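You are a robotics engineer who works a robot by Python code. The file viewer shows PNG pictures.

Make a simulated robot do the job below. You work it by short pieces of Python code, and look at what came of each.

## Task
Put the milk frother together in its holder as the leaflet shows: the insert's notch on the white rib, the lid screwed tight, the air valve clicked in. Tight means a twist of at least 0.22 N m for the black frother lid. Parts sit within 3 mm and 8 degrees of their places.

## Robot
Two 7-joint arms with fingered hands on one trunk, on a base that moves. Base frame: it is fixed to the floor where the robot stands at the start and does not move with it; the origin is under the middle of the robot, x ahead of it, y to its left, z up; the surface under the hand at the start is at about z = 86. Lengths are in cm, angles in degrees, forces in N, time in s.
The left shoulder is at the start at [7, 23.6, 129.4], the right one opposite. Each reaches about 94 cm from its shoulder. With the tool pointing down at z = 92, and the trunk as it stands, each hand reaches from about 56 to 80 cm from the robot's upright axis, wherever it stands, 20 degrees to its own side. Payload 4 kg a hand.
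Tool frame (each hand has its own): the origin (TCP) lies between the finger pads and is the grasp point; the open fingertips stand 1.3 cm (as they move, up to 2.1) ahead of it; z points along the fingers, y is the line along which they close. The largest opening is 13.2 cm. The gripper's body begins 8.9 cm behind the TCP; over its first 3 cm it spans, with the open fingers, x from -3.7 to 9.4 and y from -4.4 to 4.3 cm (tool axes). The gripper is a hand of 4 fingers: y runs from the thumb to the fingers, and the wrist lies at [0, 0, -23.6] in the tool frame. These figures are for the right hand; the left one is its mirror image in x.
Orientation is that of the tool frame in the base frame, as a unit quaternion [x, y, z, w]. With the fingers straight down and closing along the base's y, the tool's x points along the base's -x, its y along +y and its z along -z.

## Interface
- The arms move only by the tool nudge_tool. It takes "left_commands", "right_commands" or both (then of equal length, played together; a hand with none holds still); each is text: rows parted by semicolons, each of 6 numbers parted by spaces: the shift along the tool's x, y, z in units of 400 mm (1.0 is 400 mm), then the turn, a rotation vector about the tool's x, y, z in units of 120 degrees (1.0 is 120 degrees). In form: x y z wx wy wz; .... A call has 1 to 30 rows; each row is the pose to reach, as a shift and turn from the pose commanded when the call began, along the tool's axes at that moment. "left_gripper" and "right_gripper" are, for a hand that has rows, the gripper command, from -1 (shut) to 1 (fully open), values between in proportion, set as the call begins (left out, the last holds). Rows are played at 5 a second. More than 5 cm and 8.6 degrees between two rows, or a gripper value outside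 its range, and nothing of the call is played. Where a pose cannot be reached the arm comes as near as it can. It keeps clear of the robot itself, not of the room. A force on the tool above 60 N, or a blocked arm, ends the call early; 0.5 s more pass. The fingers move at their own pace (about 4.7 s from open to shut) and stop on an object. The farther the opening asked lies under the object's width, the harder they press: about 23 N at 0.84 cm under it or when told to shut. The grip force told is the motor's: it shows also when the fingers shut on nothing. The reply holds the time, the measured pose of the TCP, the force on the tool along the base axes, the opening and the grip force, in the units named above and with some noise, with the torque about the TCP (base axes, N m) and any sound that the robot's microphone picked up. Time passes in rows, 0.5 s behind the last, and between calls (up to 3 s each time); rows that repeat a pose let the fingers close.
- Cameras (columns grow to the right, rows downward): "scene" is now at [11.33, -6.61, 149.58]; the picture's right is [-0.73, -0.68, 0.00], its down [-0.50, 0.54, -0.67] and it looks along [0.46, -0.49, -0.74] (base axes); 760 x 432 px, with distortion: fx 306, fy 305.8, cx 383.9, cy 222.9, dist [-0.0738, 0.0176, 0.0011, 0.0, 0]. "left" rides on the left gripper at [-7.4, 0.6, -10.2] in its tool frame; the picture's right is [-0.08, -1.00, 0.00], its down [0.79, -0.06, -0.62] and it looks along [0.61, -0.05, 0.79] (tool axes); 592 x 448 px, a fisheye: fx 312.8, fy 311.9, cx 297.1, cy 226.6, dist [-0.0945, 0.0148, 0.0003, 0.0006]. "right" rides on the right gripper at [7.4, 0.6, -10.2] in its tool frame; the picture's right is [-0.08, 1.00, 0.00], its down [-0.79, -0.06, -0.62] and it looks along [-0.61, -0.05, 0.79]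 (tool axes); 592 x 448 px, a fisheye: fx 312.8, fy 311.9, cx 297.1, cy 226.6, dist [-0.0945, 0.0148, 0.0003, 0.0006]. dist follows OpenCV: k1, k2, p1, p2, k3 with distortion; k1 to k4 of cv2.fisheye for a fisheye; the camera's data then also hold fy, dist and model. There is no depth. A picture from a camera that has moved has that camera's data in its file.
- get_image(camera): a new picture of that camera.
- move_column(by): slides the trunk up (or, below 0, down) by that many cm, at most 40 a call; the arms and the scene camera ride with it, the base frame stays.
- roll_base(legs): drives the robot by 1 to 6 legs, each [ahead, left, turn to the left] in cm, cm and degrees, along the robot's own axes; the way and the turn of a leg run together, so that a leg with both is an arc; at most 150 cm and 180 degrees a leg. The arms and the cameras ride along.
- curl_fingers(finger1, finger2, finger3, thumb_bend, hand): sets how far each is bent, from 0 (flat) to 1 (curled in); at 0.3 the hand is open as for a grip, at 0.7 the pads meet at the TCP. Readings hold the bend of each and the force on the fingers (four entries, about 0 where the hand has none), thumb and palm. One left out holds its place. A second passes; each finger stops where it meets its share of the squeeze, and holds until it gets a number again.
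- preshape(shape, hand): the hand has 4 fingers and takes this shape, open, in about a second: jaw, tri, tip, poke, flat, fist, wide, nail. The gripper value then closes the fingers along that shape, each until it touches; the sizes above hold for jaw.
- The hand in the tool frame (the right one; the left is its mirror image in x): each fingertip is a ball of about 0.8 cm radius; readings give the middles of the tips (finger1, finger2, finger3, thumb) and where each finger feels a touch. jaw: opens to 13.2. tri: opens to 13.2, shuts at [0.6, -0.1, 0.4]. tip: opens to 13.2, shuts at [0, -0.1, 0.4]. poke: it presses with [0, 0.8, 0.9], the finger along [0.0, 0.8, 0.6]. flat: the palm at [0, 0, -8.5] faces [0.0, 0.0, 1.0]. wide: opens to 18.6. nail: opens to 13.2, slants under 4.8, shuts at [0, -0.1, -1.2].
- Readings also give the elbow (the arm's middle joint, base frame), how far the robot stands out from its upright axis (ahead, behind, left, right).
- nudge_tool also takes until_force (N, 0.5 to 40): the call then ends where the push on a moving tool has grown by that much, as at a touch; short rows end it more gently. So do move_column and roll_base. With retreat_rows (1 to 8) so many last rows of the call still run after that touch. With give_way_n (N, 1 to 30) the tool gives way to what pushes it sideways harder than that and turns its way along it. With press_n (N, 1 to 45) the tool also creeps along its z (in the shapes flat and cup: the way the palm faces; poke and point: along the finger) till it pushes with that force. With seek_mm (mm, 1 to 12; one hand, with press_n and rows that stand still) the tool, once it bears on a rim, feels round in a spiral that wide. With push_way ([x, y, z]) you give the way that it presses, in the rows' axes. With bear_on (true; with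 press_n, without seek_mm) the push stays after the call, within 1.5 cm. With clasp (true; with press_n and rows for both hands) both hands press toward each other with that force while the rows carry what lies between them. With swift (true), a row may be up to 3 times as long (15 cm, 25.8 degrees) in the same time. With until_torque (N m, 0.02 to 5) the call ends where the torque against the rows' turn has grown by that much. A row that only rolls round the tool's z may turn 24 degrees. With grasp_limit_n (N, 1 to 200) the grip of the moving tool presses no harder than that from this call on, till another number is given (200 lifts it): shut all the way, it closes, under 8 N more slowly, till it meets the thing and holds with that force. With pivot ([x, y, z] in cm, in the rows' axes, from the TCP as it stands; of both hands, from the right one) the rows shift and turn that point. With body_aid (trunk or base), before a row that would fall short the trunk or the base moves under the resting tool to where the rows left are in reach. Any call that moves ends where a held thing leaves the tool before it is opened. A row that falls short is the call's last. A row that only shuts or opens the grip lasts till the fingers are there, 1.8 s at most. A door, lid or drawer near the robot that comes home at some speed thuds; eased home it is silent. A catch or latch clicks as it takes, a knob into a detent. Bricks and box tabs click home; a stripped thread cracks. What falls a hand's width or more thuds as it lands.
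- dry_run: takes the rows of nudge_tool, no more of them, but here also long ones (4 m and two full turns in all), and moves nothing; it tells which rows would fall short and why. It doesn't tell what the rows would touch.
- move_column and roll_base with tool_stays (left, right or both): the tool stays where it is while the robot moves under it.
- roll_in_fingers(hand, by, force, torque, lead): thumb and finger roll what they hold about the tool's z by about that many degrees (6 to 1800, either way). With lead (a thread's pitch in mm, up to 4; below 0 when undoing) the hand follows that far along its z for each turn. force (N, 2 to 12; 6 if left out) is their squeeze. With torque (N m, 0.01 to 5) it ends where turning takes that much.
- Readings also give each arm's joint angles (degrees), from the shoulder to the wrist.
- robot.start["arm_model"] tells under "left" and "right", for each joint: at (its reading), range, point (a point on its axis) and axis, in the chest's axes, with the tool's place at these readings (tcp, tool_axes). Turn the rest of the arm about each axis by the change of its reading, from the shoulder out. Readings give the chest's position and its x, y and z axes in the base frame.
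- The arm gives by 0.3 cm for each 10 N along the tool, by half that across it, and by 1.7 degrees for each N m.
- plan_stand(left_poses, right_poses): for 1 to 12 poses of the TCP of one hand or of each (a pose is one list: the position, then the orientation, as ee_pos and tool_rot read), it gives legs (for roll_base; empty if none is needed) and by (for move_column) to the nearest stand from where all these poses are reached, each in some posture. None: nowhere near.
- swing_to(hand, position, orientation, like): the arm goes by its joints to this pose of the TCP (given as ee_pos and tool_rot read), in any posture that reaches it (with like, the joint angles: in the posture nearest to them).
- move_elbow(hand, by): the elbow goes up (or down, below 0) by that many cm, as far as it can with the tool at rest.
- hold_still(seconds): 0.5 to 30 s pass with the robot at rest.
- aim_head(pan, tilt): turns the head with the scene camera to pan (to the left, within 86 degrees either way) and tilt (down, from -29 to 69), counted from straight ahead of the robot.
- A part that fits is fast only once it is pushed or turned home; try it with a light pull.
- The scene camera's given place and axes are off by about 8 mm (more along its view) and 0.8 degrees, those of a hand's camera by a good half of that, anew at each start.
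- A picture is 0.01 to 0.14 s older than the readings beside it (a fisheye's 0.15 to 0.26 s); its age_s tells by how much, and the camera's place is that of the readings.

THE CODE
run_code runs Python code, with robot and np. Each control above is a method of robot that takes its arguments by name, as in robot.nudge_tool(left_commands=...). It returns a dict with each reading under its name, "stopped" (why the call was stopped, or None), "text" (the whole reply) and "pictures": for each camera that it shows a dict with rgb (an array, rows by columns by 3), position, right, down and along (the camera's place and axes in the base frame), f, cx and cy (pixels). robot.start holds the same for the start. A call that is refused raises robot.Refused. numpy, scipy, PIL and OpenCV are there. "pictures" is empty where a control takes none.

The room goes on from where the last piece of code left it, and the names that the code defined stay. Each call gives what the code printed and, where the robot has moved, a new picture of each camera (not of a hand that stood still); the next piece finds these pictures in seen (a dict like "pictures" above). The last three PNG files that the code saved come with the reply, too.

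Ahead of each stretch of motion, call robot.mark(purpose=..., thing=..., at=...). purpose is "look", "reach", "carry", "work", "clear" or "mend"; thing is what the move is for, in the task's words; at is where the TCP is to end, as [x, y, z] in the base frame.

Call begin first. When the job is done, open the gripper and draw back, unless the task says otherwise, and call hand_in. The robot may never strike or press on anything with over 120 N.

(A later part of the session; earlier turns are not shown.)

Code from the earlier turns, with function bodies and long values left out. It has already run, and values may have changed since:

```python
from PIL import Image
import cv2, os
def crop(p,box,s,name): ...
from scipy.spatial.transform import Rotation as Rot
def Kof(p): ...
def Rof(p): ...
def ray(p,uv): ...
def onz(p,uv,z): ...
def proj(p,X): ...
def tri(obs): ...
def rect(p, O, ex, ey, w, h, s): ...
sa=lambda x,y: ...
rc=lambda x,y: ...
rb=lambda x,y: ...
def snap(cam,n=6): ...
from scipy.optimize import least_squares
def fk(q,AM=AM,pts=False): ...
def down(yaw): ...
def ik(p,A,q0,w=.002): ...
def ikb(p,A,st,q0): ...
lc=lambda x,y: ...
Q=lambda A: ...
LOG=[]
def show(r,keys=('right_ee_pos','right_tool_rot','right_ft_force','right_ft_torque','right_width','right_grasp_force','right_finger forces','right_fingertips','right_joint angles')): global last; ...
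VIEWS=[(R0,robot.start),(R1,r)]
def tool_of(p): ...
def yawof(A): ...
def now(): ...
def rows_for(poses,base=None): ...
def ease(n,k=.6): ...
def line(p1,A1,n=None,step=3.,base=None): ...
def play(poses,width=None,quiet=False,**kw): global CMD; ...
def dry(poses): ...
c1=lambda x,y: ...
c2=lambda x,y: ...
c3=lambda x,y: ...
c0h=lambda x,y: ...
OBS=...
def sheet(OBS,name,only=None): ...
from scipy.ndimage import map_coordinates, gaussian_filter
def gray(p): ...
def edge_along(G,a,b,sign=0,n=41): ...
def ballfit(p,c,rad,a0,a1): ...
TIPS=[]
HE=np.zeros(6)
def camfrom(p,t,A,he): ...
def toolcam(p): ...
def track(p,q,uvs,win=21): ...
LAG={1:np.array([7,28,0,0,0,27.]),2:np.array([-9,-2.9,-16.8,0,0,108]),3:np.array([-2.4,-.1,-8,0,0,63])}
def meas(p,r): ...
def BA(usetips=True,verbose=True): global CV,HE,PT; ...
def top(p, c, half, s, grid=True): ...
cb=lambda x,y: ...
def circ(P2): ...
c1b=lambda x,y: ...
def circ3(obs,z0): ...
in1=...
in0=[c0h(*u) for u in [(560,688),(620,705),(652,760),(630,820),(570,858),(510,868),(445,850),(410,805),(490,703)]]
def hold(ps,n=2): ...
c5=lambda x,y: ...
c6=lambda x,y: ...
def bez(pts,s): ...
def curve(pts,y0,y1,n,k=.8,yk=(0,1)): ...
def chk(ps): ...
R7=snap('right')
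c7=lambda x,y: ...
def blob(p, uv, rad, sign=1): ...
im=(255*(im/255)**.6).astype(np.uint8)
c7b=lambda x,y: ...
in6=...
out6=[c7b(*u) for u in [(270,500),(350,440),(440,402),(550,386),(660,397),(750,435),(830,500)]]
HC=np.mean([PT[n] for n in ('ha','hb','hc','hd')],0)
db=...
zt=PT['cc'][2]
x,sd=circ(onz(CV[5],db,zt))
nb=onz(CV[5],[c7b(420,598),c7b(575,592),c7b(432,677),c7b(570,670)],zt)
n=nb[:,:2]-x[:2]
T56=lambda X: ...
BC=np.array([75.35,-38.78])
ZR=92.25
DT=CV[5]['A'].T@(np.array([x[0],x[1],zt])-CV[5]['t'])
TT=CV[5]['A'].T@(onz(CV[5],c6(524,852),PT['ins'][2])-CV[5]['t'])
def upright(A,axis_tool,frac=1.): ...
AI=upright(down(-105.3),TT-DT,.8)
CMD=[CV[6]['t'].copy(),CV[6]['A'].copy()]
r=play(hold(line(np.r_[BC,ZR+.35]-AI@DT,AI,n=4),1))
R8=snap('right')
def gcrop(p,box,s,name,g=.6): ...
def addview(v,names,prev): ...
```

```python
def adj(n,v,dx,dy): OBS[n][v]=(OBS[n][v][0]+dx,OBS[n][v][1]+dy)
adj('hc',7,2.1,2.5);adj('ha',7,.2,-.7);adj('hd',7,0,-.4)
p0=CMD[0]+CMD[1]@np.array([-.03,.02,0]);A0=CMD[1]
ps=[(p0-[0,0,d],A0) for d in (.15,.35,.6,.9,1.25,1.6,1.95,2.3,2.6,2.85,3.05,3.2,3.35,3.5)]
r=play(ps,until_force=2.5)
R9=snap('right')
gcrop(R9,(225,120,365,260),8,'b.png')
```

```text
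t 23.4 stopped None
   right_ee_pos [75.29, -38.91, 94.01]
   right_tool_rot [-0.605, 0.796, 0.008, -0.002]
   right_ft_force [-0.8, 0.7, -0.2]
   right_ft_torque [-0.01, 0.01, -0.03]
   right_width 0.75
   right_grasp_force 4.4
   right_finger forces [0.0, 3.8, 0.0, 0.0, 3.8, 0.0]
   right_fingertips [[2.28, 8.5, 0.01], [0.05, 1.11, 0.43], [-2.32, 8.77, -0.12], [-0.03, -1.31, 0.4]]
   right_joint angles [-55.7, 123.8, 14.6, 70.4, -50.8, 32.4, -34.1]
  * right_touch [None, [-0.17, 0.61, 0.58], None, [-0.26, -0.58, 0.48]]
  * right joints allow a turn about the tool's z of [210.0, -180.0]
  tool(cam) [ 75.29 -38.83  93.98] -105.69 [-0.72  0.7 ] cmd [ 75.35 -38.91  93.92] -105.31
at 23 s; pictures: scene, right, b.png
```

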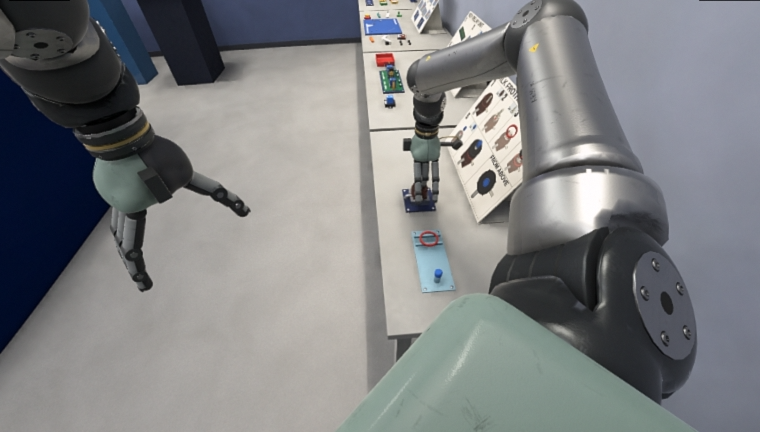

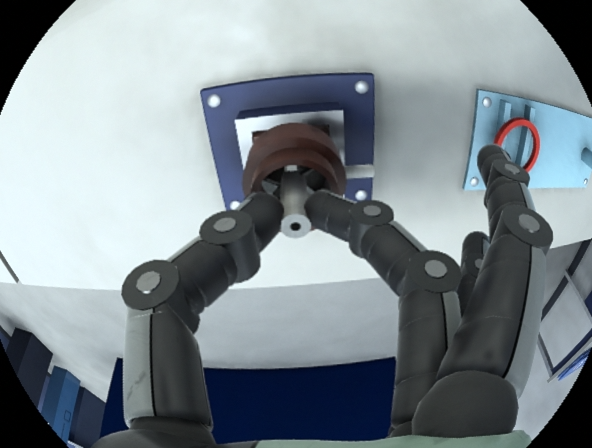

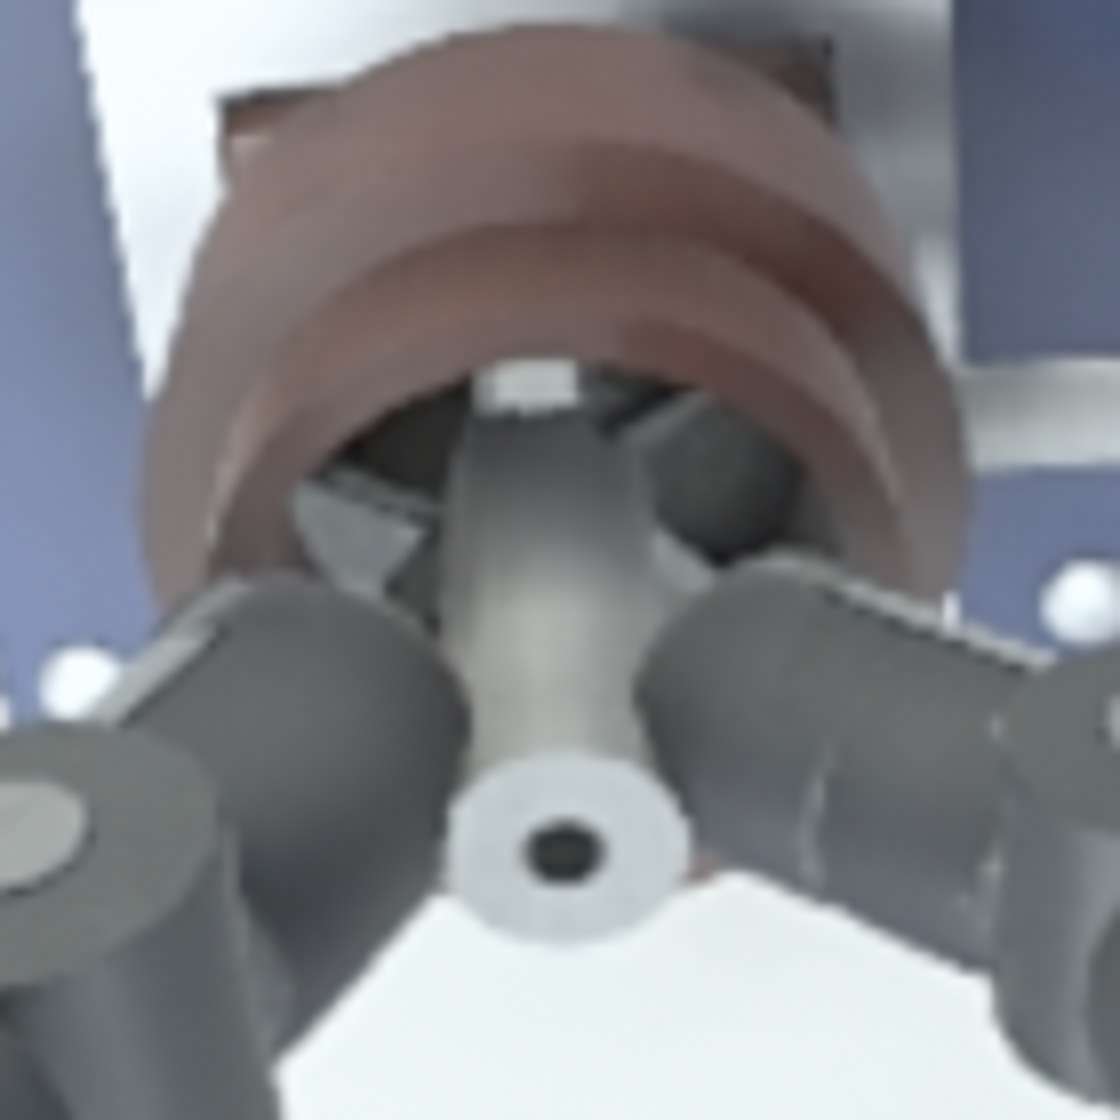

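```python
VIEWS.append((R9,r))
p0,A0=CMD
r=play([(p0-[0,0,d],A0) for d in (.1,.2,.3,.4,.5)],until_force=2.0)
R10=snap('right')
gcrop(R10,(225,120,365,260),8,'b.png')
u=np.array([c6(524,852),(214,101),(361,87)]); print(track(R9,R10,u,11)-u)
```

```text
t 24.8 stopped stopped in row 4 (right hand): the force on the tool changed by as much as was asked; the commanded pose now lies on the row's line, as far along as the tool got
   right_ee_pos [75.35, -38.81, 93.72]
   right_tool_rot [-0.605, 0.796, 0.008, -0.002]
   right_ft_force [0.0, -0.7, 0.8]
   right_ft_torque [0.0, -0.02, 0.01]
   right_width 0.85
   right_grasp_force 5.8
   right_finger forces [0.0, 4.8, 0.0, 0.0, 4.7, 0.1]
   right_fingertips [[2.34, 8.17, 0.24], [0.05, 1.11, 0.43], [-2.28, 8.6, 0.04], [-0.02, -1.19, 0.29]]
   right_joint angles [-56.0, 123.8, 14.6, 70.4, -50.6, 32.4, -34.0]
  * right_touch [None, [-0.25, 0.61, 0.44], None, [-0.3, -0.47, 0.25]]
  * right joints allow a turn about the tool's z of [210.0, -180.0]
  * stopped in row 4 (right hand) the force on the tool changed by as much as was asked; the commanded pose now lies on the row's line, as far along as the tool got
  tool(cam) [ 75.35 -38.87  93.87] -105.56 [-0.75  0.7 ] cmd [ 75.35 -38.91  93.42] -105.31
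[[ 0.43  1.59]
 [-2.2   1.33]
 [-0.01  0.73]]
at 25 s; pictures: scene, b.png
```

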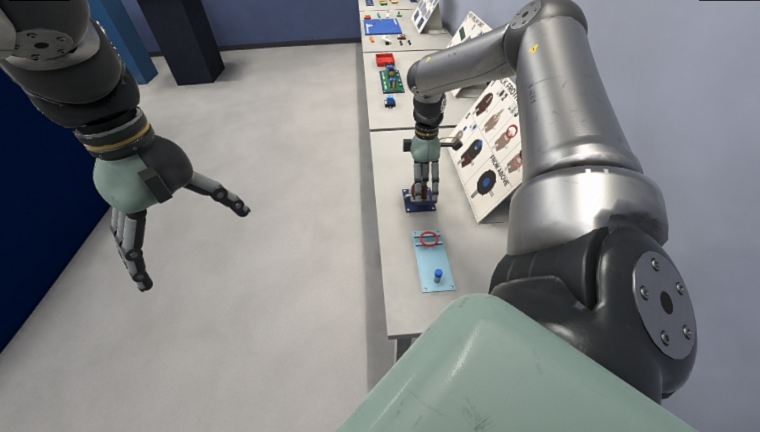

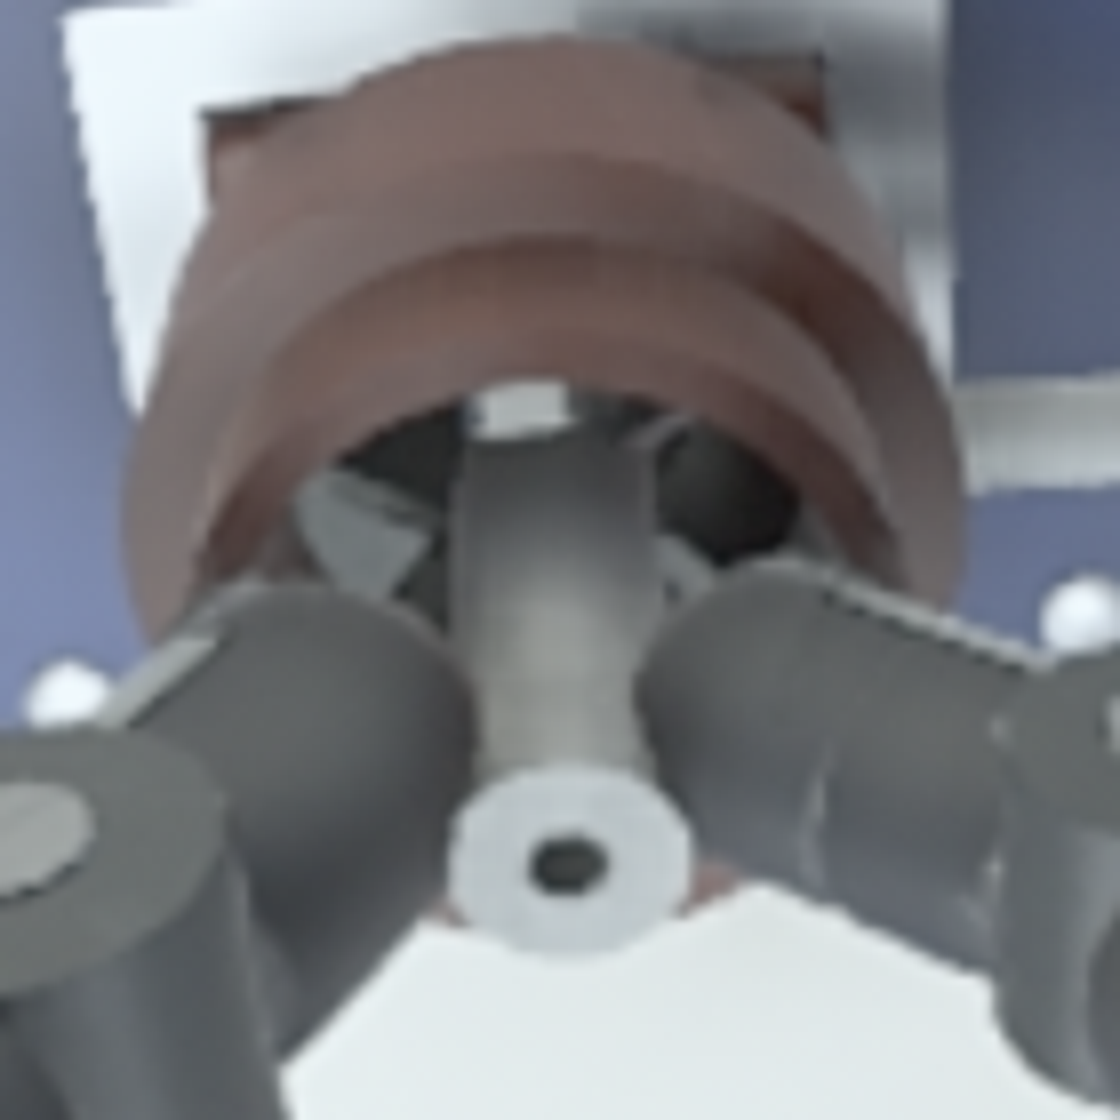

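```python
OBS['hc'][8]=blob(R9,(214,101),6.5,-1);OBS['ha'][8]=blob(R9,(361,87),6.5,-1);OBS['tc'][8]=(486,102);OBS['td'][8]=(475,181)
OBS['tc'][7]=(463.5,89.5);OBS['td'][7]=(455,160.5)
sheet(OBS,'a.png',only=[7,8])
def redness(p):
    f=p['rgbf']; return (f[...,0]-(f[...,1]+f[...,2])/2)
def ringedges(C,c,rr,a0,a1,sign,w=.22,G=None,n=16):
    G=redness(C) if G is None else G;E=[]
    for a in np.radians(np.linspace(a0,a1,n)):
        d=np.array([np.cos(a),np.sin(a),0]); u=proj(C,[c+d*(rr-w),c+d*(rr+w)])
        if u.min()<1: continue
        e,g=edge_along(G,u[0],u[1],sign); E.append(e)
    return E
c=np.array([59.7,-34.45,87.7])
for it in range(2):
    far=[];near=[];inn=[]
    for v in (2,4,5,6):
        C=CV[v]; a=np.degrees(np.arctan2(*(c-C['position'])[1::-1]))
        far.append((C,ringedges(C,c,2.4,a-70,a+70,-1,.35))); inn.append((C,ringedges(C,c,2.0,a+110,a+250,1,.3)))
        if v>=5: near.append((C,ringedges(C,c,2.4,a+140,a+220,-1,.4)))
    xo,sd=circ3(far,87.7); xi,sdi=circ3(inn,87.7); print('outer top',xo,sd,'inner top',xi,sdi); c=(xo[:3]+xi[:3])/2
def f(x): return np.concatenate([(np.linalg.norm(np.atleast_2d(onz(p,e,z))[:,:2]-x[:2],axis=1)-rr)*20 for ob,z,rr in ((far,x[2],x[3]),(inn,x[2],x[4]),(near,x[5],x[3])) for p,e in ob])
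s=least_squares(f,[*c,2.4,2,87.4],loss='soft_l1',f_scale=.4); print(s.x,np.std(s.fun)); RING=s.x
gcrop(R9,(455,85,592,200),8,'b.png',.8)
```

```text
outer top [ 59.56 -34.56  87.78   2.51] 0.71 inner top [-922219.09 2606555.79      84.8  2764942.9 ] 0.0
Traceback (most recent call last):
  File "code13", line 5, in circ3
    c=np.atleast_2d(onz(obs[0][0],obs[0][1],z0)).mean(0); s=least_squares(f,[*c,1.5],loss='soft_l1',f_scale=.4); return s.x,round(np.std(s.fun),2)
                                                            ~~~~~~~~~~~~~^^^^^^^^^^^^^^^^^^^^^^^^^^^^^^^^^^^^^^
  File "code13", line 4, in f
    def f(x): return np.concatenate([(np.linalg.norm(np.atleast_2d(onz(p,e,x[2]))[:,:2]-x[:2],axis=1)-x[3])/np.linalg.norm(p['position']-x[:3])*312 for p,e in obs])
                                                                   ~~~^^^^^^^^^^
  File "code2", line 14, in onz
    d=ray(p,uv); o=np.array(p['position']); r=o+d*((z-o[2])/d[:,2])[:,None]
  File "code2", line 11, in ray
    n=n.reshape(-1,2); d=np.c_[n,np.ones(len(n))]@Rof(p).T
      ^^^^^^^^^
AttributeError: 'NoneType' object has no attribute 'reshape'
at 25 s; pictures: a.png
```

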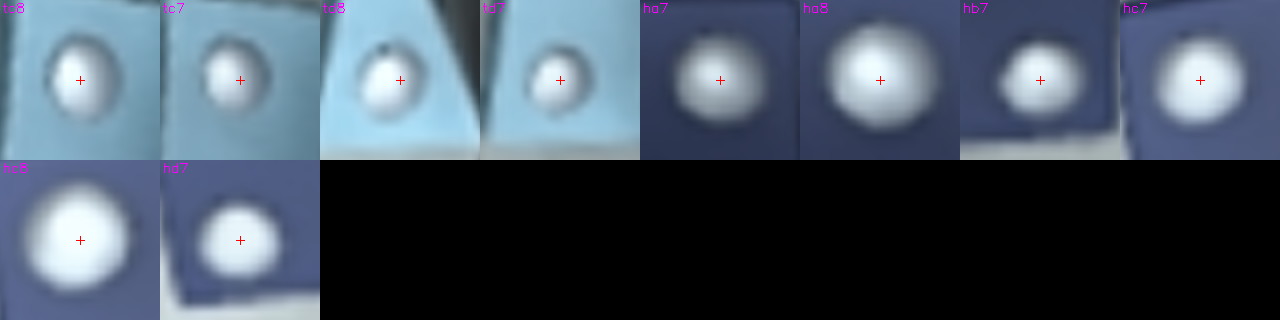

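```python
adj('tc',8,.4,-.2);adj('tc',7,-.4,-.6);adj('td',8,-1,0);adj('td',7,-.2,0);adj('ha',8,.3,-.6);adj('hc',8,-.4,-.4)
BA(verbose=False)
xr=np.array([59.56,-34.56,87.78,2.5,2.05,87.45])
for it in range(3):
    c=xr[:3];far=[];near=[];inn=[]
    for v in (2,4,5,7):
        C=CV[v]; a=np.degrees(np.arctan2(*(c-C['position'])[1::-1]))
        sp=70 if v!=7 else 30
        far.append((C,ringedges(C,c,xr[3],a-sp,a+70,-1,.25))); inn.append((C,ringedges(C,c,xr[4],a+110,a+250,1,.25)))
        if v>=7: near.append((C,ringedges(C,np.r_[c[:2],xr[5]],xr[3],a+140,a+220,-1,.4)))
    s=least_squares(f,xr,loss='soft_l1',f_scale=.4); xr=s.x; print(s.x,np.std(s.fun))
RING=xr
gcrop(R9,(455,85,592,200),8,'b.png',.8)
Image.fromarray(np.hstack([top(CV[v],RING[:3],4,50) for v in (2,4,5)])).save('a.png')
HC=np.mean([PT[n] for n in ('ha','hb','hc','hd')],0); print(HC,PT['cc'],PT['tab1'],PT['ins'])
```

```text
HE [-0.13  0.03  0.35  0.08  0.43  0.48] sd [0.06 0.04 0.07 0.12 0.13 0.15] cost 85.1 dof 108
Traceback (most recent call last):
  File "code24", line 12, in <module>
    s=least_squares(f,xr,loss='soft_l1',f_scale=.4); xr=s.x; print(s.x,np.std(s.fun))
                    ^
NameError: name 'f' is not defined
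at 25 s; pictures: none, as the robot has not moved
```

```python
def f(x): return np.concatenate([(np.linalg.norm(np.atleast_2d(onz(p,e,z))[:,:2]-x[:2],axis=1)-rr)*20 for ob,z,rr in ((far,x[2],x[3]),(inn,x[2],x[4]),(near,x[5],x[3])) for p,e in ob])
xr=np.array([59.56,-34.56,87.78,2.5,2.05,87.45])
for it in range(3):
    c=xr[:3];far=[];near=[];inn=[]
    for v in (2,4,5,7):
        C=CV[v]; a=np.degrees(np.arctan2(*(c-C['position'])[1::-1]))
        sp=70 if v!=7 else 30
        far.append((C,ringedges(C,c,xr[3],a-sp,a+70,-1,.25))); inn.append((C,ringedges(C,c,xr[4],a+110,a+250,1,.25)))
        if v>=7: near.append((C,ringedges(C,np.r_[c[:2],xr[5]],xr[3],a+140,a+220,-1,.4)))
    s=least_squares(f,xr,loss='soft_l1',f_scale=.4); xr=s.x; print(s.x,np.std(s.fun))
RING=xr
gcrop(R9,(455,85,592,200),8,'b.png',.8)
Image.fromarray(np.hstack([top(CV[v],RING[:3],4,50) for v in (2,4,5)])).save('a.png')
HC=np.mean([PT[n] for n in ('ha','hb','hc','hd')],0); print(HC,PT['cc'],PT['tab1'],PT['ins'])
```

```text
[ 59.55 -34.55  87.77   2.5    2.03  87.38] 0.5939843792266493
[ 59.55 -34.55  87.77   2.5    2.03  87.38] 0.5813114666041244
[ 59.55 -34.55  87.77   2.5    2.03  87.38] 0.5813019165340509
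[ 75.33 -38.66  86.74] [ 62.24 -39.21  86.49] [ 39.27 -15.51  86.15] [ 52.39 -32.39  91.52]
at 25 s; pictures: b.png, a.png
```

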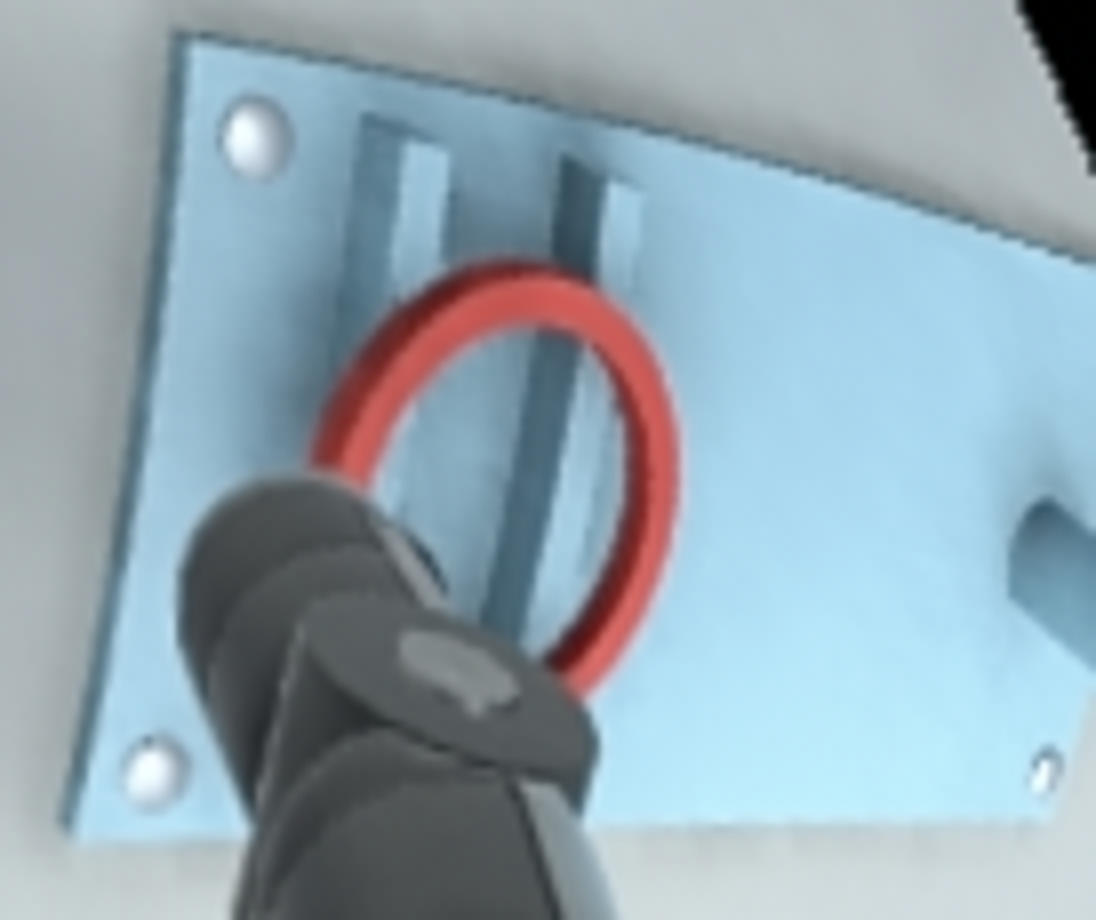

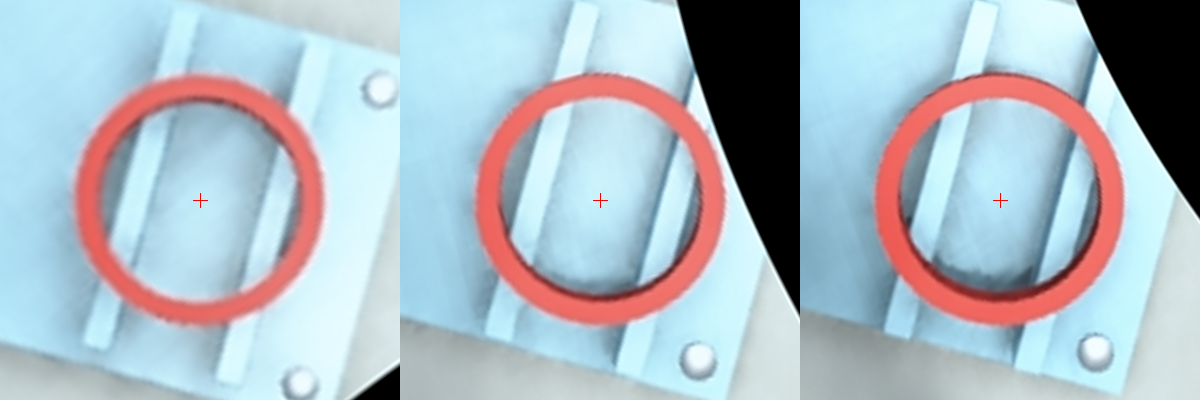

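```python
CMD=[np.array([75.35,-38.86,93.77]),A0]
robot.mark(purpose='clear',thing='insert',at=[75.2,-38.8,96.5])
p0=CMD[0].copy()
r=play([(p0,A0)]*2+[(p0+[0,0,d],A0) for d in (.3,1.2,2.6)],width=6.4)
R11=snap('right',3)
robot.mark(purpose='reach',thing='red seal ring',at=[59.55,-34.55,88.05])
ps=hold(curve([CMD[0],[73,-38.2,100],[59.55,-34.55,100],[59.55,-34.55,88.6]],-105.4,-105.6,13))
chk(ps)
r=play(ps)
R12=snap('right'); VIEWS.append((R12,r))
gcrop(R11,(225,100,365,240),6,'a.png'); gcrop(R12,(180,110,410,280),5,'b.png',.8)
```

```text
t 27.8 stopped None
   right_ee_pos [75.26, -38.7, 96.37]
   right_tool_rot [-0.605, 0.796, 0.009, -0.001]
   right_ft_force [0.0, 0.6, -0.7]
   right_ft_torque [0.0, 0.01, 0.0]
   right_width 6.33
   right_grasp_force 0.0
   right_finger forces [0.0, 0.0, 0.0, 0.0, 0.0, 0.0]
   right_fingertips [[2.22, 10.13, -1.23], [-0.01, 4.02, 0.49], [-2.3, 10.2, -1.17], [0.02, -4.13, 0.27]]
   right_joint angles [-51.5, 124.1, 13.0, 71.8, -53.4, 33.1, -34.9]
  * right joints allow a turn about the tool's z of [220.0, -170.0]
  tool(cam) [ 75.15 -38.78  96.46] -105.57 [-0.68  0.76] cmd [ 75.35 -38.86  96.37] -105.31
max step 2.52 1.29 15
every row is in reach
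right fingertips at the last pose, as now bent (base frame): [[49.1, -34.0, 89.8], [55.7, -33.4, 88.1], [50.3, -29.5, 89.8], [63.5, -35.6, 88.3]]
t 30.9 stopped None
   right_ee_pos [59.55, -34.63, 88.49]
   right_tool_rot [-0.606, 0.796, -0.001, -0.002]
   right_ft_force [0.1, -0.5, 0.0]
   right_ft_torque [-0.02, 0.0, -0.04]
   right_width 6.33
   right_grasp_force 0.0
   right_finger forces [0.0, 0.2, 0.1, 0.0, 0.0, 0.1]
   right_fingertips [[2.22, 10.13, -1.23], [-0.01, 4.02, 0.49], [-2.3, 10.2, -1.17], [0.02, -4.13, 0.27]]
   right_joint angles [-33.6, 105.1, 3.9, 108.6, -57.3, 2.5, -22.8]
  * left_mean force [0.02, 0.13, -0.12]
  * right_mean force [-0.17, 0.0, -0.39]
  * right joints allow a turn about the tool's z of [200.0, -170.0]
  tool(cam) [ 59.52 -34.48  88.66] -105.55 [ 0.01 -0.01] cmd [ 59.55 -34.55  88.6 ] -105.6
at 31 s; pictures: scene, right, a.png, b.png
```

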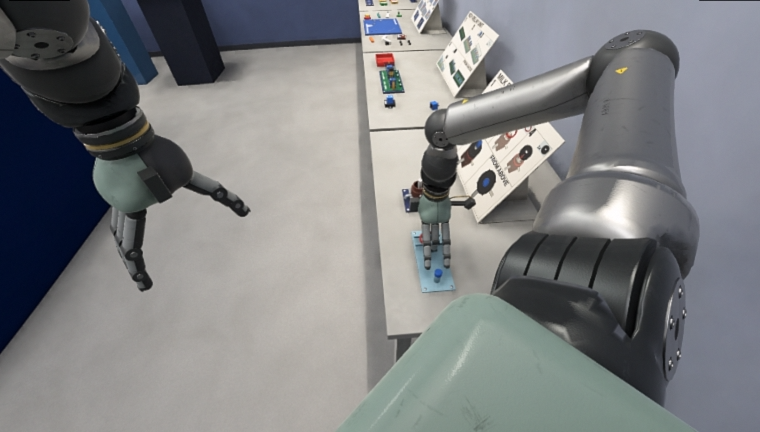

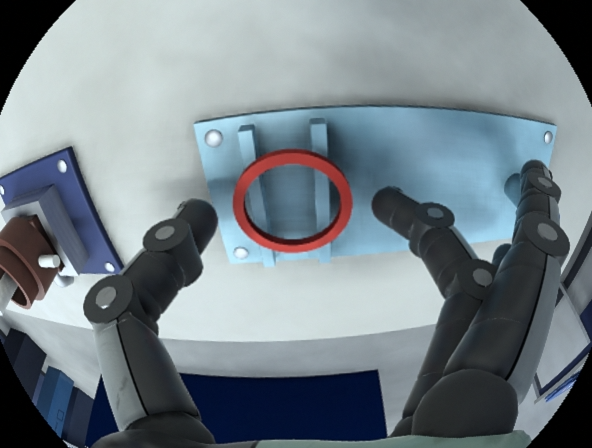

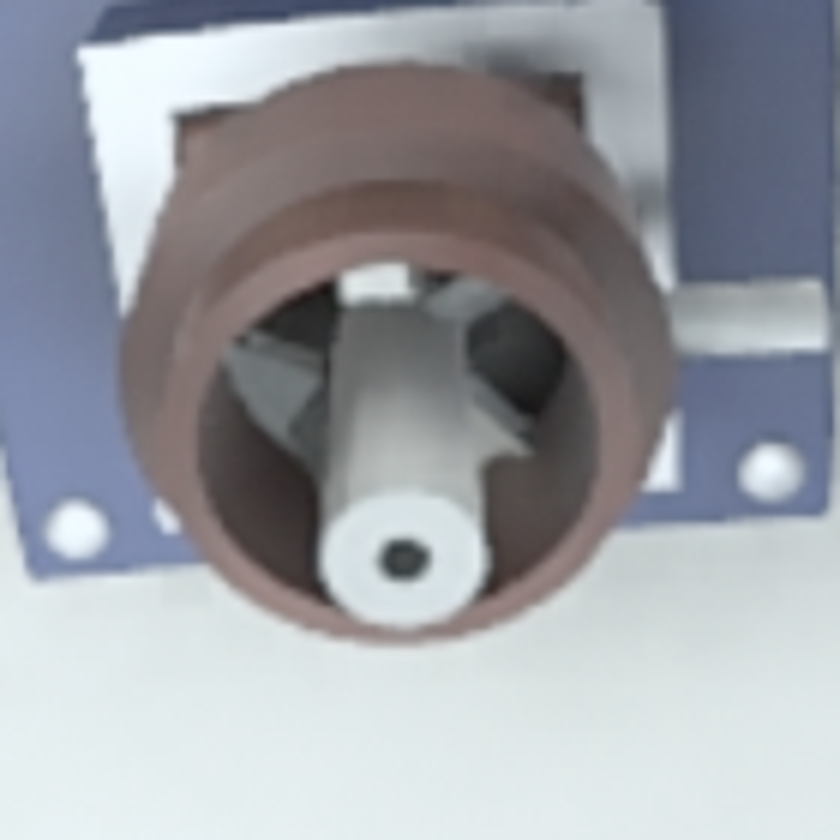

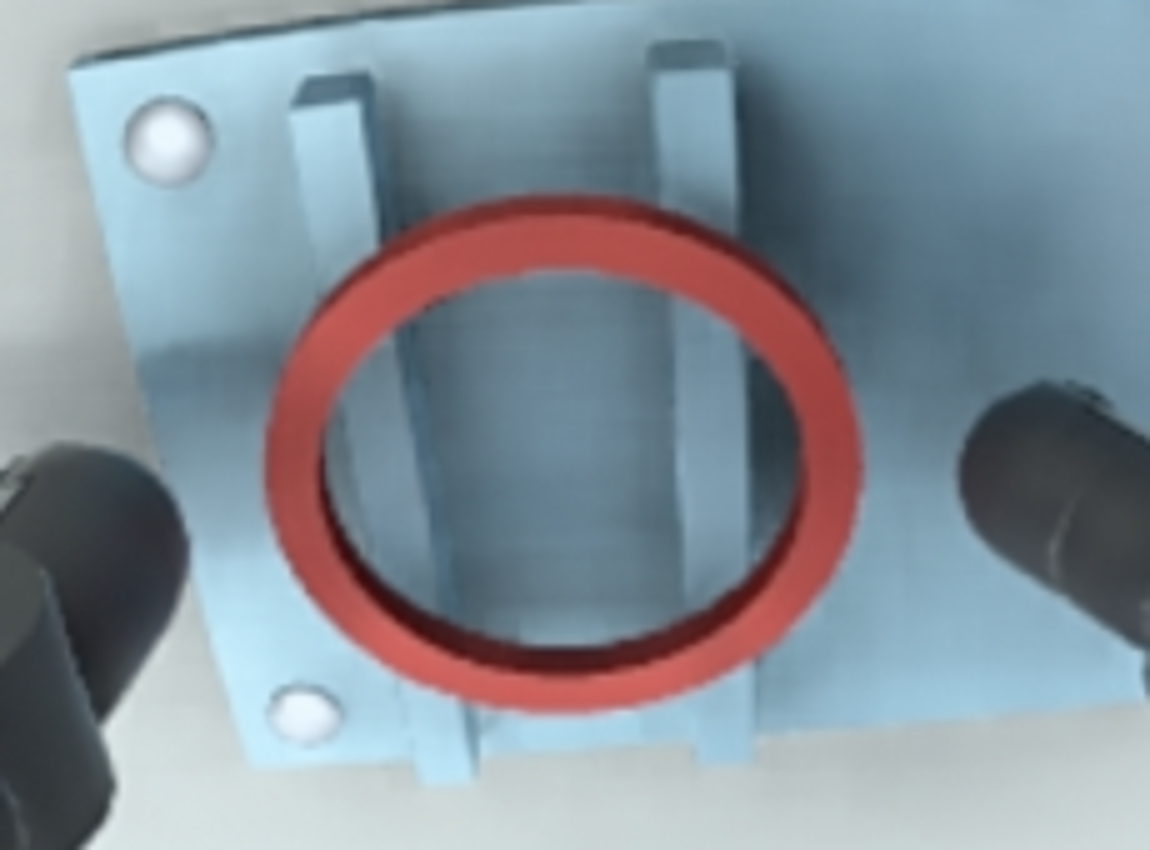

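```python
c12=lambda x,y:(180+x/5-.5,110+y/5-.5)
OBS['tc'][9]=c12(169,142);OBS['td'][9]=c12(305,714);OBS['cc'][9]=c12(68,68);OBS['cd'][9]=c12(250,770)
OBS['ta'][9]=(548,137);OBS['ha'][9]=(62.3,166.3);OBS['hb'][9]=(109.5,267)
sheet(OBS,'a.png',only=[9])
for c,rad,a0,a1,i in [(c12(1050,475),18,120,260,1),(c12(85,550),20.5,-80,20,3)]:
    x,sd=ballfit(R12,c,rad,a0,a1); ft=np.array(last['right_fingertips'][i]); print(x,sd,proj(toolcam(R12),ft)); TIPS.append((ft,x[:2]))
BA(verbose=False)
for it in range(2):
    c=xr[:3];far=[];near=[];inn=[]
    for v in (2,4,5,7,9):
        C=CV[v]; a=np.degrees(np.arctan2(*(c-C['position'])[1::-1]))
        sp=70 if v!=7 else 30
        far.append((C,ringedges(C,c,xr[3],a-sp,a+70,-1,.25))); inn.append((C,ringedges(C,c,xr[4],a+110,a+250,1,.25)))
        if v>=7: near.append((C,ringedges(C,np.r_[c[:2],xr[5]],xr[3],a+140,a+220,-1,.3)))
    s=least_squares(f,xr,loss='soft_l1',f_scale=.4); xr=s.x
print(s.x,np.std(s.fun)); RING=xr
print(CV[9]['t'],CV[9]['A'][:2,2]*57.3,'ring in tool',CV[9]['A'].T@(RING[:3]-CV[9]['t']),PT['cc'],PT['cd'])
```

```text
[389.65 205.24   0.06] 0.10310522676678618 [[389.47 205.87]]
[196.32 220.81   0.07] 0.2006567730579077 [[195.71 222.11]]
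HE [-0.15  0.04  0.34  0.12  0.4   0.49] sd [0.04 0.03 0.06 0.1  0.12 0.13] cost 103.6 dof 126
[ 59.56 -34.56  87.8    2.5    2.03  87.39] 0.5788617811816829
[ 59.54 -34.54  88.56] [-0.09 -0.13] ring in tool [ 0.01 -0.02  0.76] [ 62.22 -39.23  86.48] [ 64.34 -31.51  86.5 ]
at 31 s; pictures: a.png
```

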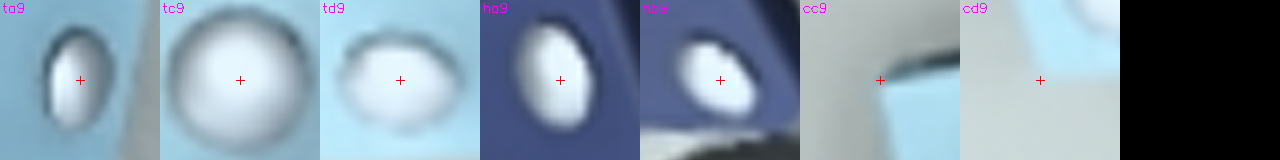

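```python
adj('ta',9,-.3,-.1);adj('ha',9,-.5,-.4);adj('hb',9,-.4,-.2);adj('cd',9,0,-.3)
CMD=[CV[9]['t'].copy(),CV[9]['A'].copy()]
g=np.array([59.57,-34.52,88.0]);Ag=down(-105.6)
r=play([((CMD[0]+2*g)/3,Ag)]+[(g,Ag)]*5,width=0,grasp_limit_n=6)
R13=snap('right'); r13=r
gcrop(R13,(180,110,410,280),5,'b.png',.8)
```

```text
t 32.6 stopped None
   right_ee_pos [59.54, -34.51, 87.99]
   right_tool_rot [-0.606, 0.796, -0.001, -0.002]
   right_ft_force [0.6, 0.5, -0.1]
   right_ft_torque [-0.02, -0.01, -0.01]
   right_width 4.56
   right_grasp_force 6.2
   right_finger forces [0.1, 5.3, 0.1, 0.0, 5.6, 0.0]
   right_fingertips [[2.32, 9.21, -0.39], [0.02, 3.05, 0.62], [-2.21, 9.29, -0.38], [0.03, -3.28, 0.29]]
   right_joint angles [-35.5, 105.6, 4.7, 108.1, -56.1, 2.5, -22.7]
  * left_mean force [0.01, -0.07, 0.34]
  * right_mean force [-0.06, 0.12, 0.01]
  * right_touch [None, [0.1, 2.48, 0.5], None, [0.03, -2.48, 0.51]]
  * right joints allow a turn about the tool's z of [200.0, -170.0]
  tool(cam) [ 59.6  -34.57  88.19] -105.55 [-0.02 -0.06] cmd [ 59.57 -34.52  88.  ] -105.6
at 33 s; pictures: scene, right, b.png
```

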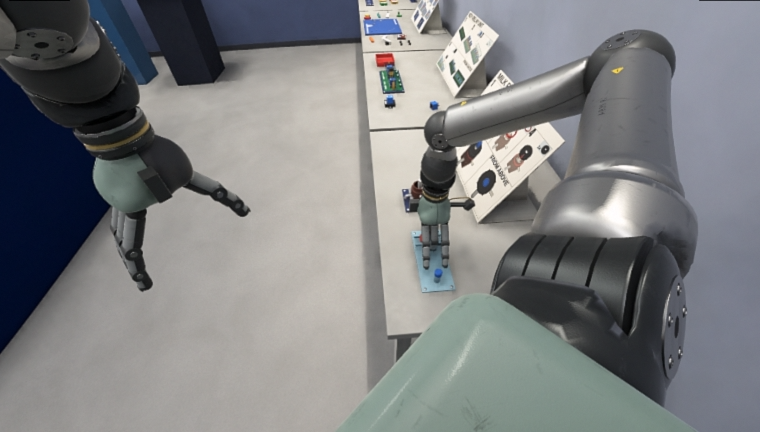

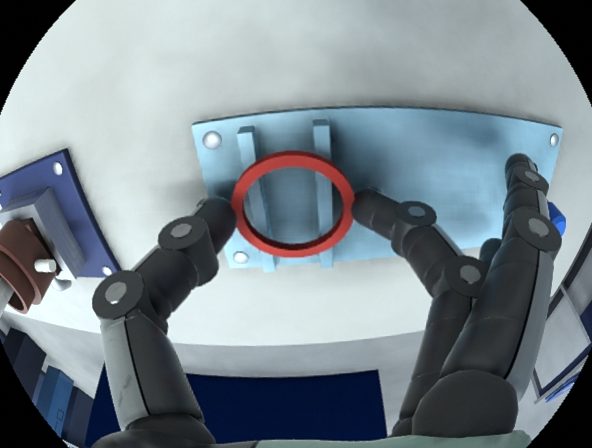

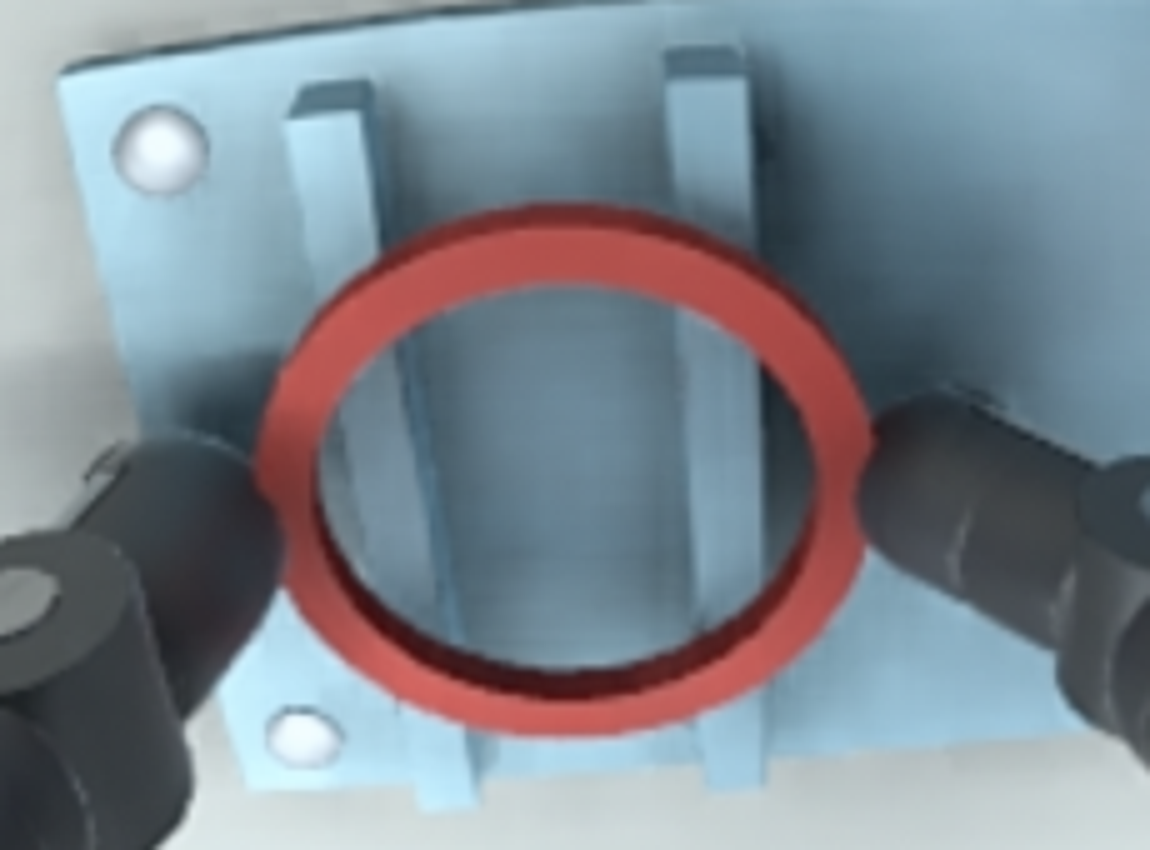

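```python
VIEWS.append((R13,r13))
ns=[n for n,o in OBS.items() if 9 in o]
for n,w in zip(ns,track(R12,R13,[OBS[n][9] for n in ns],15)): OBS[n][10]=tuple(w)
HC=np.mean([PT[n] for n in ('ha','hb','hc','hd')],0); print(HC)
goal=[HC[0]-.02,HC[1]-.03,93.35]
robot.mark(purpose='carry',thing='red seal ring',at=[goal[0],goal[1],91.7])
ps=hold(curve([CMD[0],[59.57,-34.52,100],[goal[0],goal[1],103],goal],-105.6,-195.6,20,k=.9,yk=(.08,.9)))
chk(ps)
r=play(ps)
R14=snap('right'); VIEWS.append((R14,r)); print(len(VIEWS)-1)
gcrop(R14,(180,65,410,280),5,'b.png',.7)
```

```text
[ 75.32 -38.67  86.79]
max step 1.89 6.85 22
every row is in reach
right fingertips at the last pose, as now bent (base frame): [[75.6, -29.2, 93.8], [76.1, -35.8, 92.9], [80.0, -30.4, 93.9], [74.4, -41.9, 93.1]]
t 37.1 stopped None
   right_ee_pos [75.27, -38.79, 93.33]
   right_tool_rot [0.137, 0.991, 0.002, 0.0]
   right_ft_force [0.0, -0.2, 0.2]
   right_ft_torque [-0.01, 0.04, -0.01]
   right_width 4.54
   right_grasp_force 6.4
   right_finger forces [0.0, 5.4, 0.0, 0.0, 5.5, 0.0]
   right_fingertips [[2.26, 7.83, 0.29], [0.02, 3.05, 0.62], [-2.38, 8.35, 0.14], [0.03, -3.28, 0.29]]
   right_joint angles [-58.4, 120.7, 22.0, 70.3, -55.7, 27.4, 53.2]
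  * left_mean force [-0.23, -0.12, 0.16]
  * right_mean force [0.38, 0.51, -1.02]
  * right_touch [None, [0.1, 2.54, 0.48], None, [0.09, -2.49, 0.39]]
  * right joints allow a turn about the tool's z of [120.0, -270.0]
  tool(cam) [ 75.18 -38.66  93.44] 164.25 [0.12 0.23] cmd [ 75.3  -38.7   93.35] 164.4
11
at 37 s; pictures: scene, right, b.png
```

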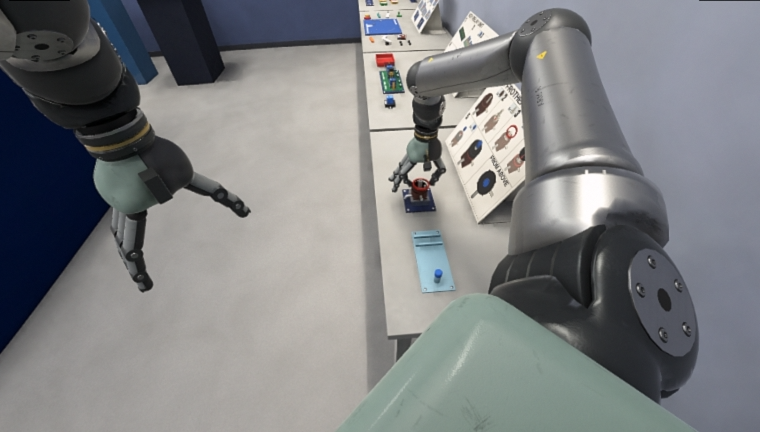

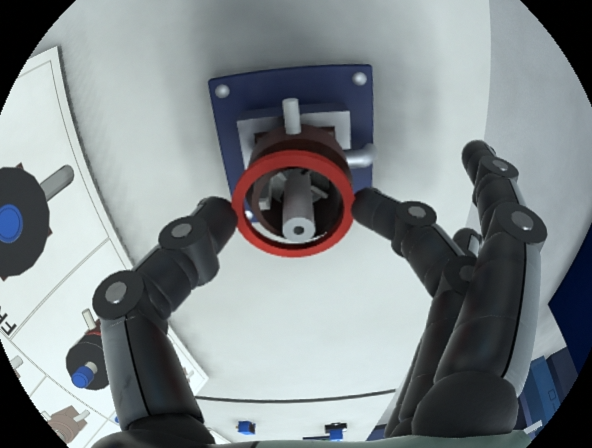

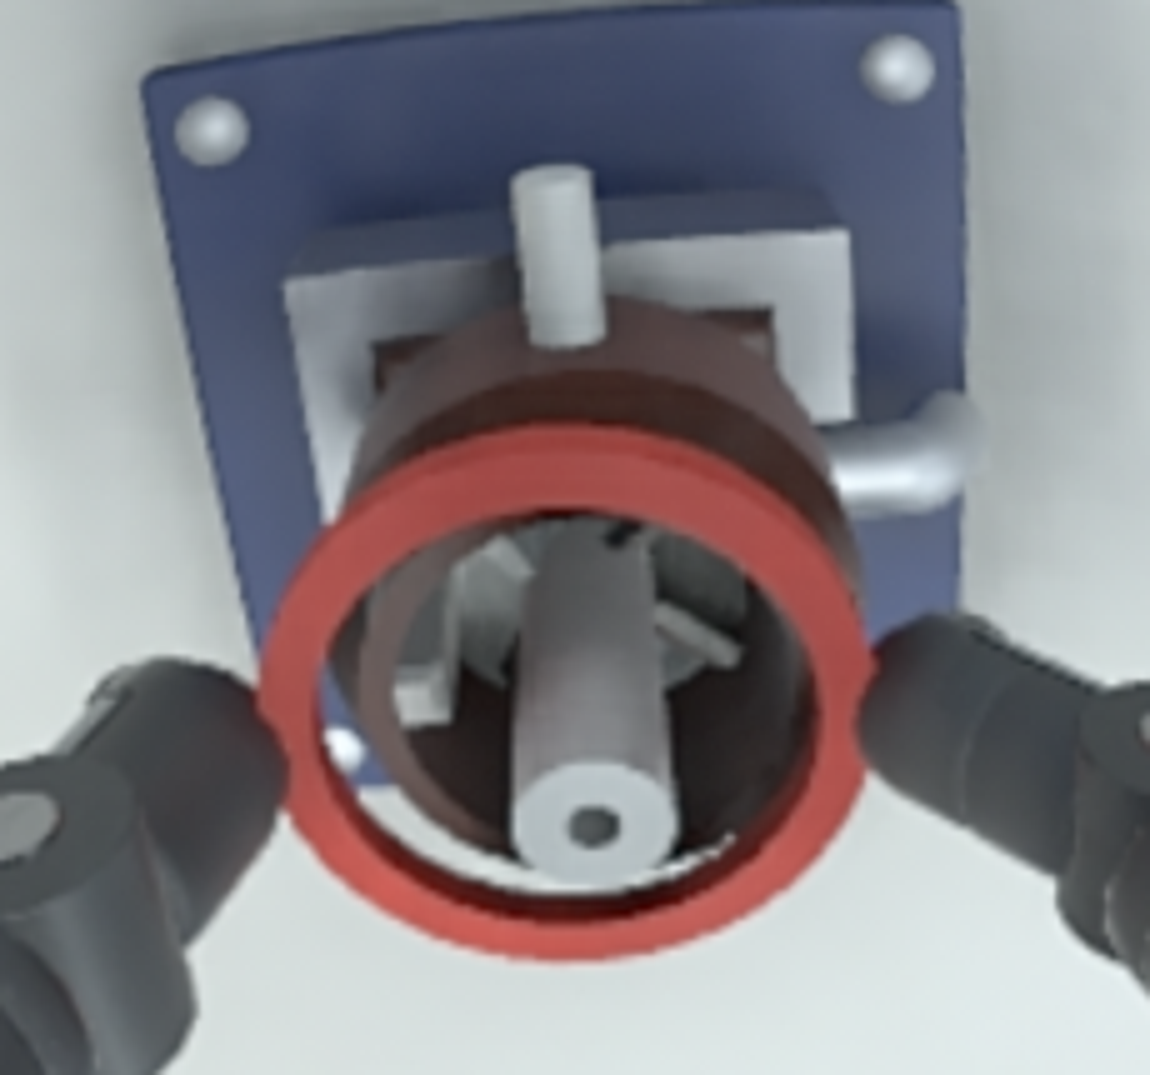

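```python
c14=lambda x,y:(180+x/5-.5,65+y/5-.5)
c11=lambda x,y:(225+x/6-.5,100+y/6-.5)
r11=[q for q in LOG if q.get('t')==27.8][0]
VIEWS.append((R11,r11)); LAG[12]=np.array([0,0,8.,0,0,0])
OBS['ha'][11]=c14(212,131);OBS['hb'][11]=c14(898,68)
OBS['hb'][12]=c11(771,471);OBS['hd'][12]=c11(78,530)
C=camfrom(R11,*meas(R11,r11),HE)
for n in ('ha','hc'):
    uv=proj(C,PT[n])[0]; G=gaussian_filter(gray(R11),3); y0,x0=int(uv[1])-7,int(uv[0])-7; k=np.unravel_index(G[y0:y0+15,x0:x0+15].argmax(),(15,15))
    OBS[n][12]=blob(R11,(x0+k[1],y0+k[0]),6,-1)
OBS['hole']={11:c14(595,826),12:c11(403,559)}
OBS['fa']={11:c14(283,281),6:c7b(997,64),12:c11(664,0)}
OBS['fc']={6:c7b(68,122),12:c11(78,47)}
OBS['rib1']={11:c14(452,722),6:c7b(482,508),12:c11(343,305)}
sheet(OBS,'a.png',only=[11,12])
BA(verbose=False)
HC=np.mean([PT[n] for n in ('ha','hb','hc','hd')],0); print(HC,PT['hole'],PT['rib1'])
in12=[c11(*u) for u in [(198,440),(215,365),(260,308),(320,272),(450,262),(520,295),(575,355),(600,430),(585,510),(540,575),(495,605),(310,608),(250,565),(210,505)]]
in11=[c14(*u) for u in [(393,660),(410,605),(455,555),(405,735),(440,790),(495,835)]]
print('rim inner',*circ3([(CV[12],in12),(CV[11],in11),(CV[6],in6)],92.3))
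out12=[c11(*u) for u in [(400,645),(320,633),(240,590),(185,520),(480,632),(560,580),(620,510),(400,228),(310,242),(490,243)]]
out11=[c14(*u) for u in [(360,680),(372,750),(410,805),(470,850),(525,870),(680,862)]]
print('rim outer',*circ3([(CV[12],out12),(CV[11],out11),(CV[6],out6)],92.3))
def ringtool(p):
    C=toolcam(p); x=np.array([0,0,.22,0,0])
    for it in range(3):
        Rr_=Rot.from_rotvec([x[3],x[4],0]).as_matrix(); G=redness(p); E=[]
        for rr,dz,angs,sg in [(2.5,0,np.linspace(115,245,14),-1),(2.03,0,np.linspace(-65,65,14),1),(2.5,.41,np.linspace(-40,40,8),-1)]:
            for a in np.radians(angs):
                d=np.array([np.cos(a),np.sin(a),0]); u=proj(C,[x[:3]+Rr_@(d*(rr+w)+[0,0,dz]) for w in (-.2,.2)]); E.append((edge_along(G,u[0],u[1],sg)[0],rr,dz))
        D=ray(C,[e[0] for e in E]); RR=np.array([e[1] for e in E]); DZ=np.array([e[2] for e in E])
        def ff(x):
            Rr_=Rot.from_rotvec([x[3],x[4],0]).as_matrix(); o=Rr_.T@(C['position']-x[:3]); d=D@Rr_; X=o+d*((DZ-o[2])/d[:,2])[:,None]; return np.hypot(X[:,0],X[:,1])-RR
        s=least_squares(ff,x,loss='soft_l1',f_scale=.02);x=s.x
    return x[:3],np.degrees(x[3:]),np.std(s.fun)
print('ring in tool',ringtool(R13),ringtool(R14),'from tray',CV[10]['A'].T@(RING[:3]-CV[10]['t']))
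RT=ringtool(R14)[0]; print('ring now',CV[11]['t']+CV[11]['A']@RT,CV[11]['t'])
```

```text
HE [-0.19 -0.03  0.39  0.14  0.63  0.37] sd [0.04 0.03 0.05 0.09 0.1  0.11] cost 476.2 dof 160
[ 75.32 -38.58  86.73] [ 75.29 -38.63  94.04] [ 75.31 -39.92  91.99]
rim inner [ 75.32 -38.59  92.24   1.71] 0.86
rim outer [ 75.34 -38.62  92.21   2.01] 0.46
ring in tool (array([ 0.08, -0.01,  0.36]), array([-0.37, -0.09]), np.float64(0.023955665117224294)) (array([ 0.1 , -0.  ,  0.35]), array([-0.49,  0.3 ]), np.float64(0.009723069704111674)) from tray [0.1  0.06 0.23]
ring now [ 75.11 -38.78  93.02] [ 75.2  -38.8   93.37]
at 37 s; pictures: a.png
```

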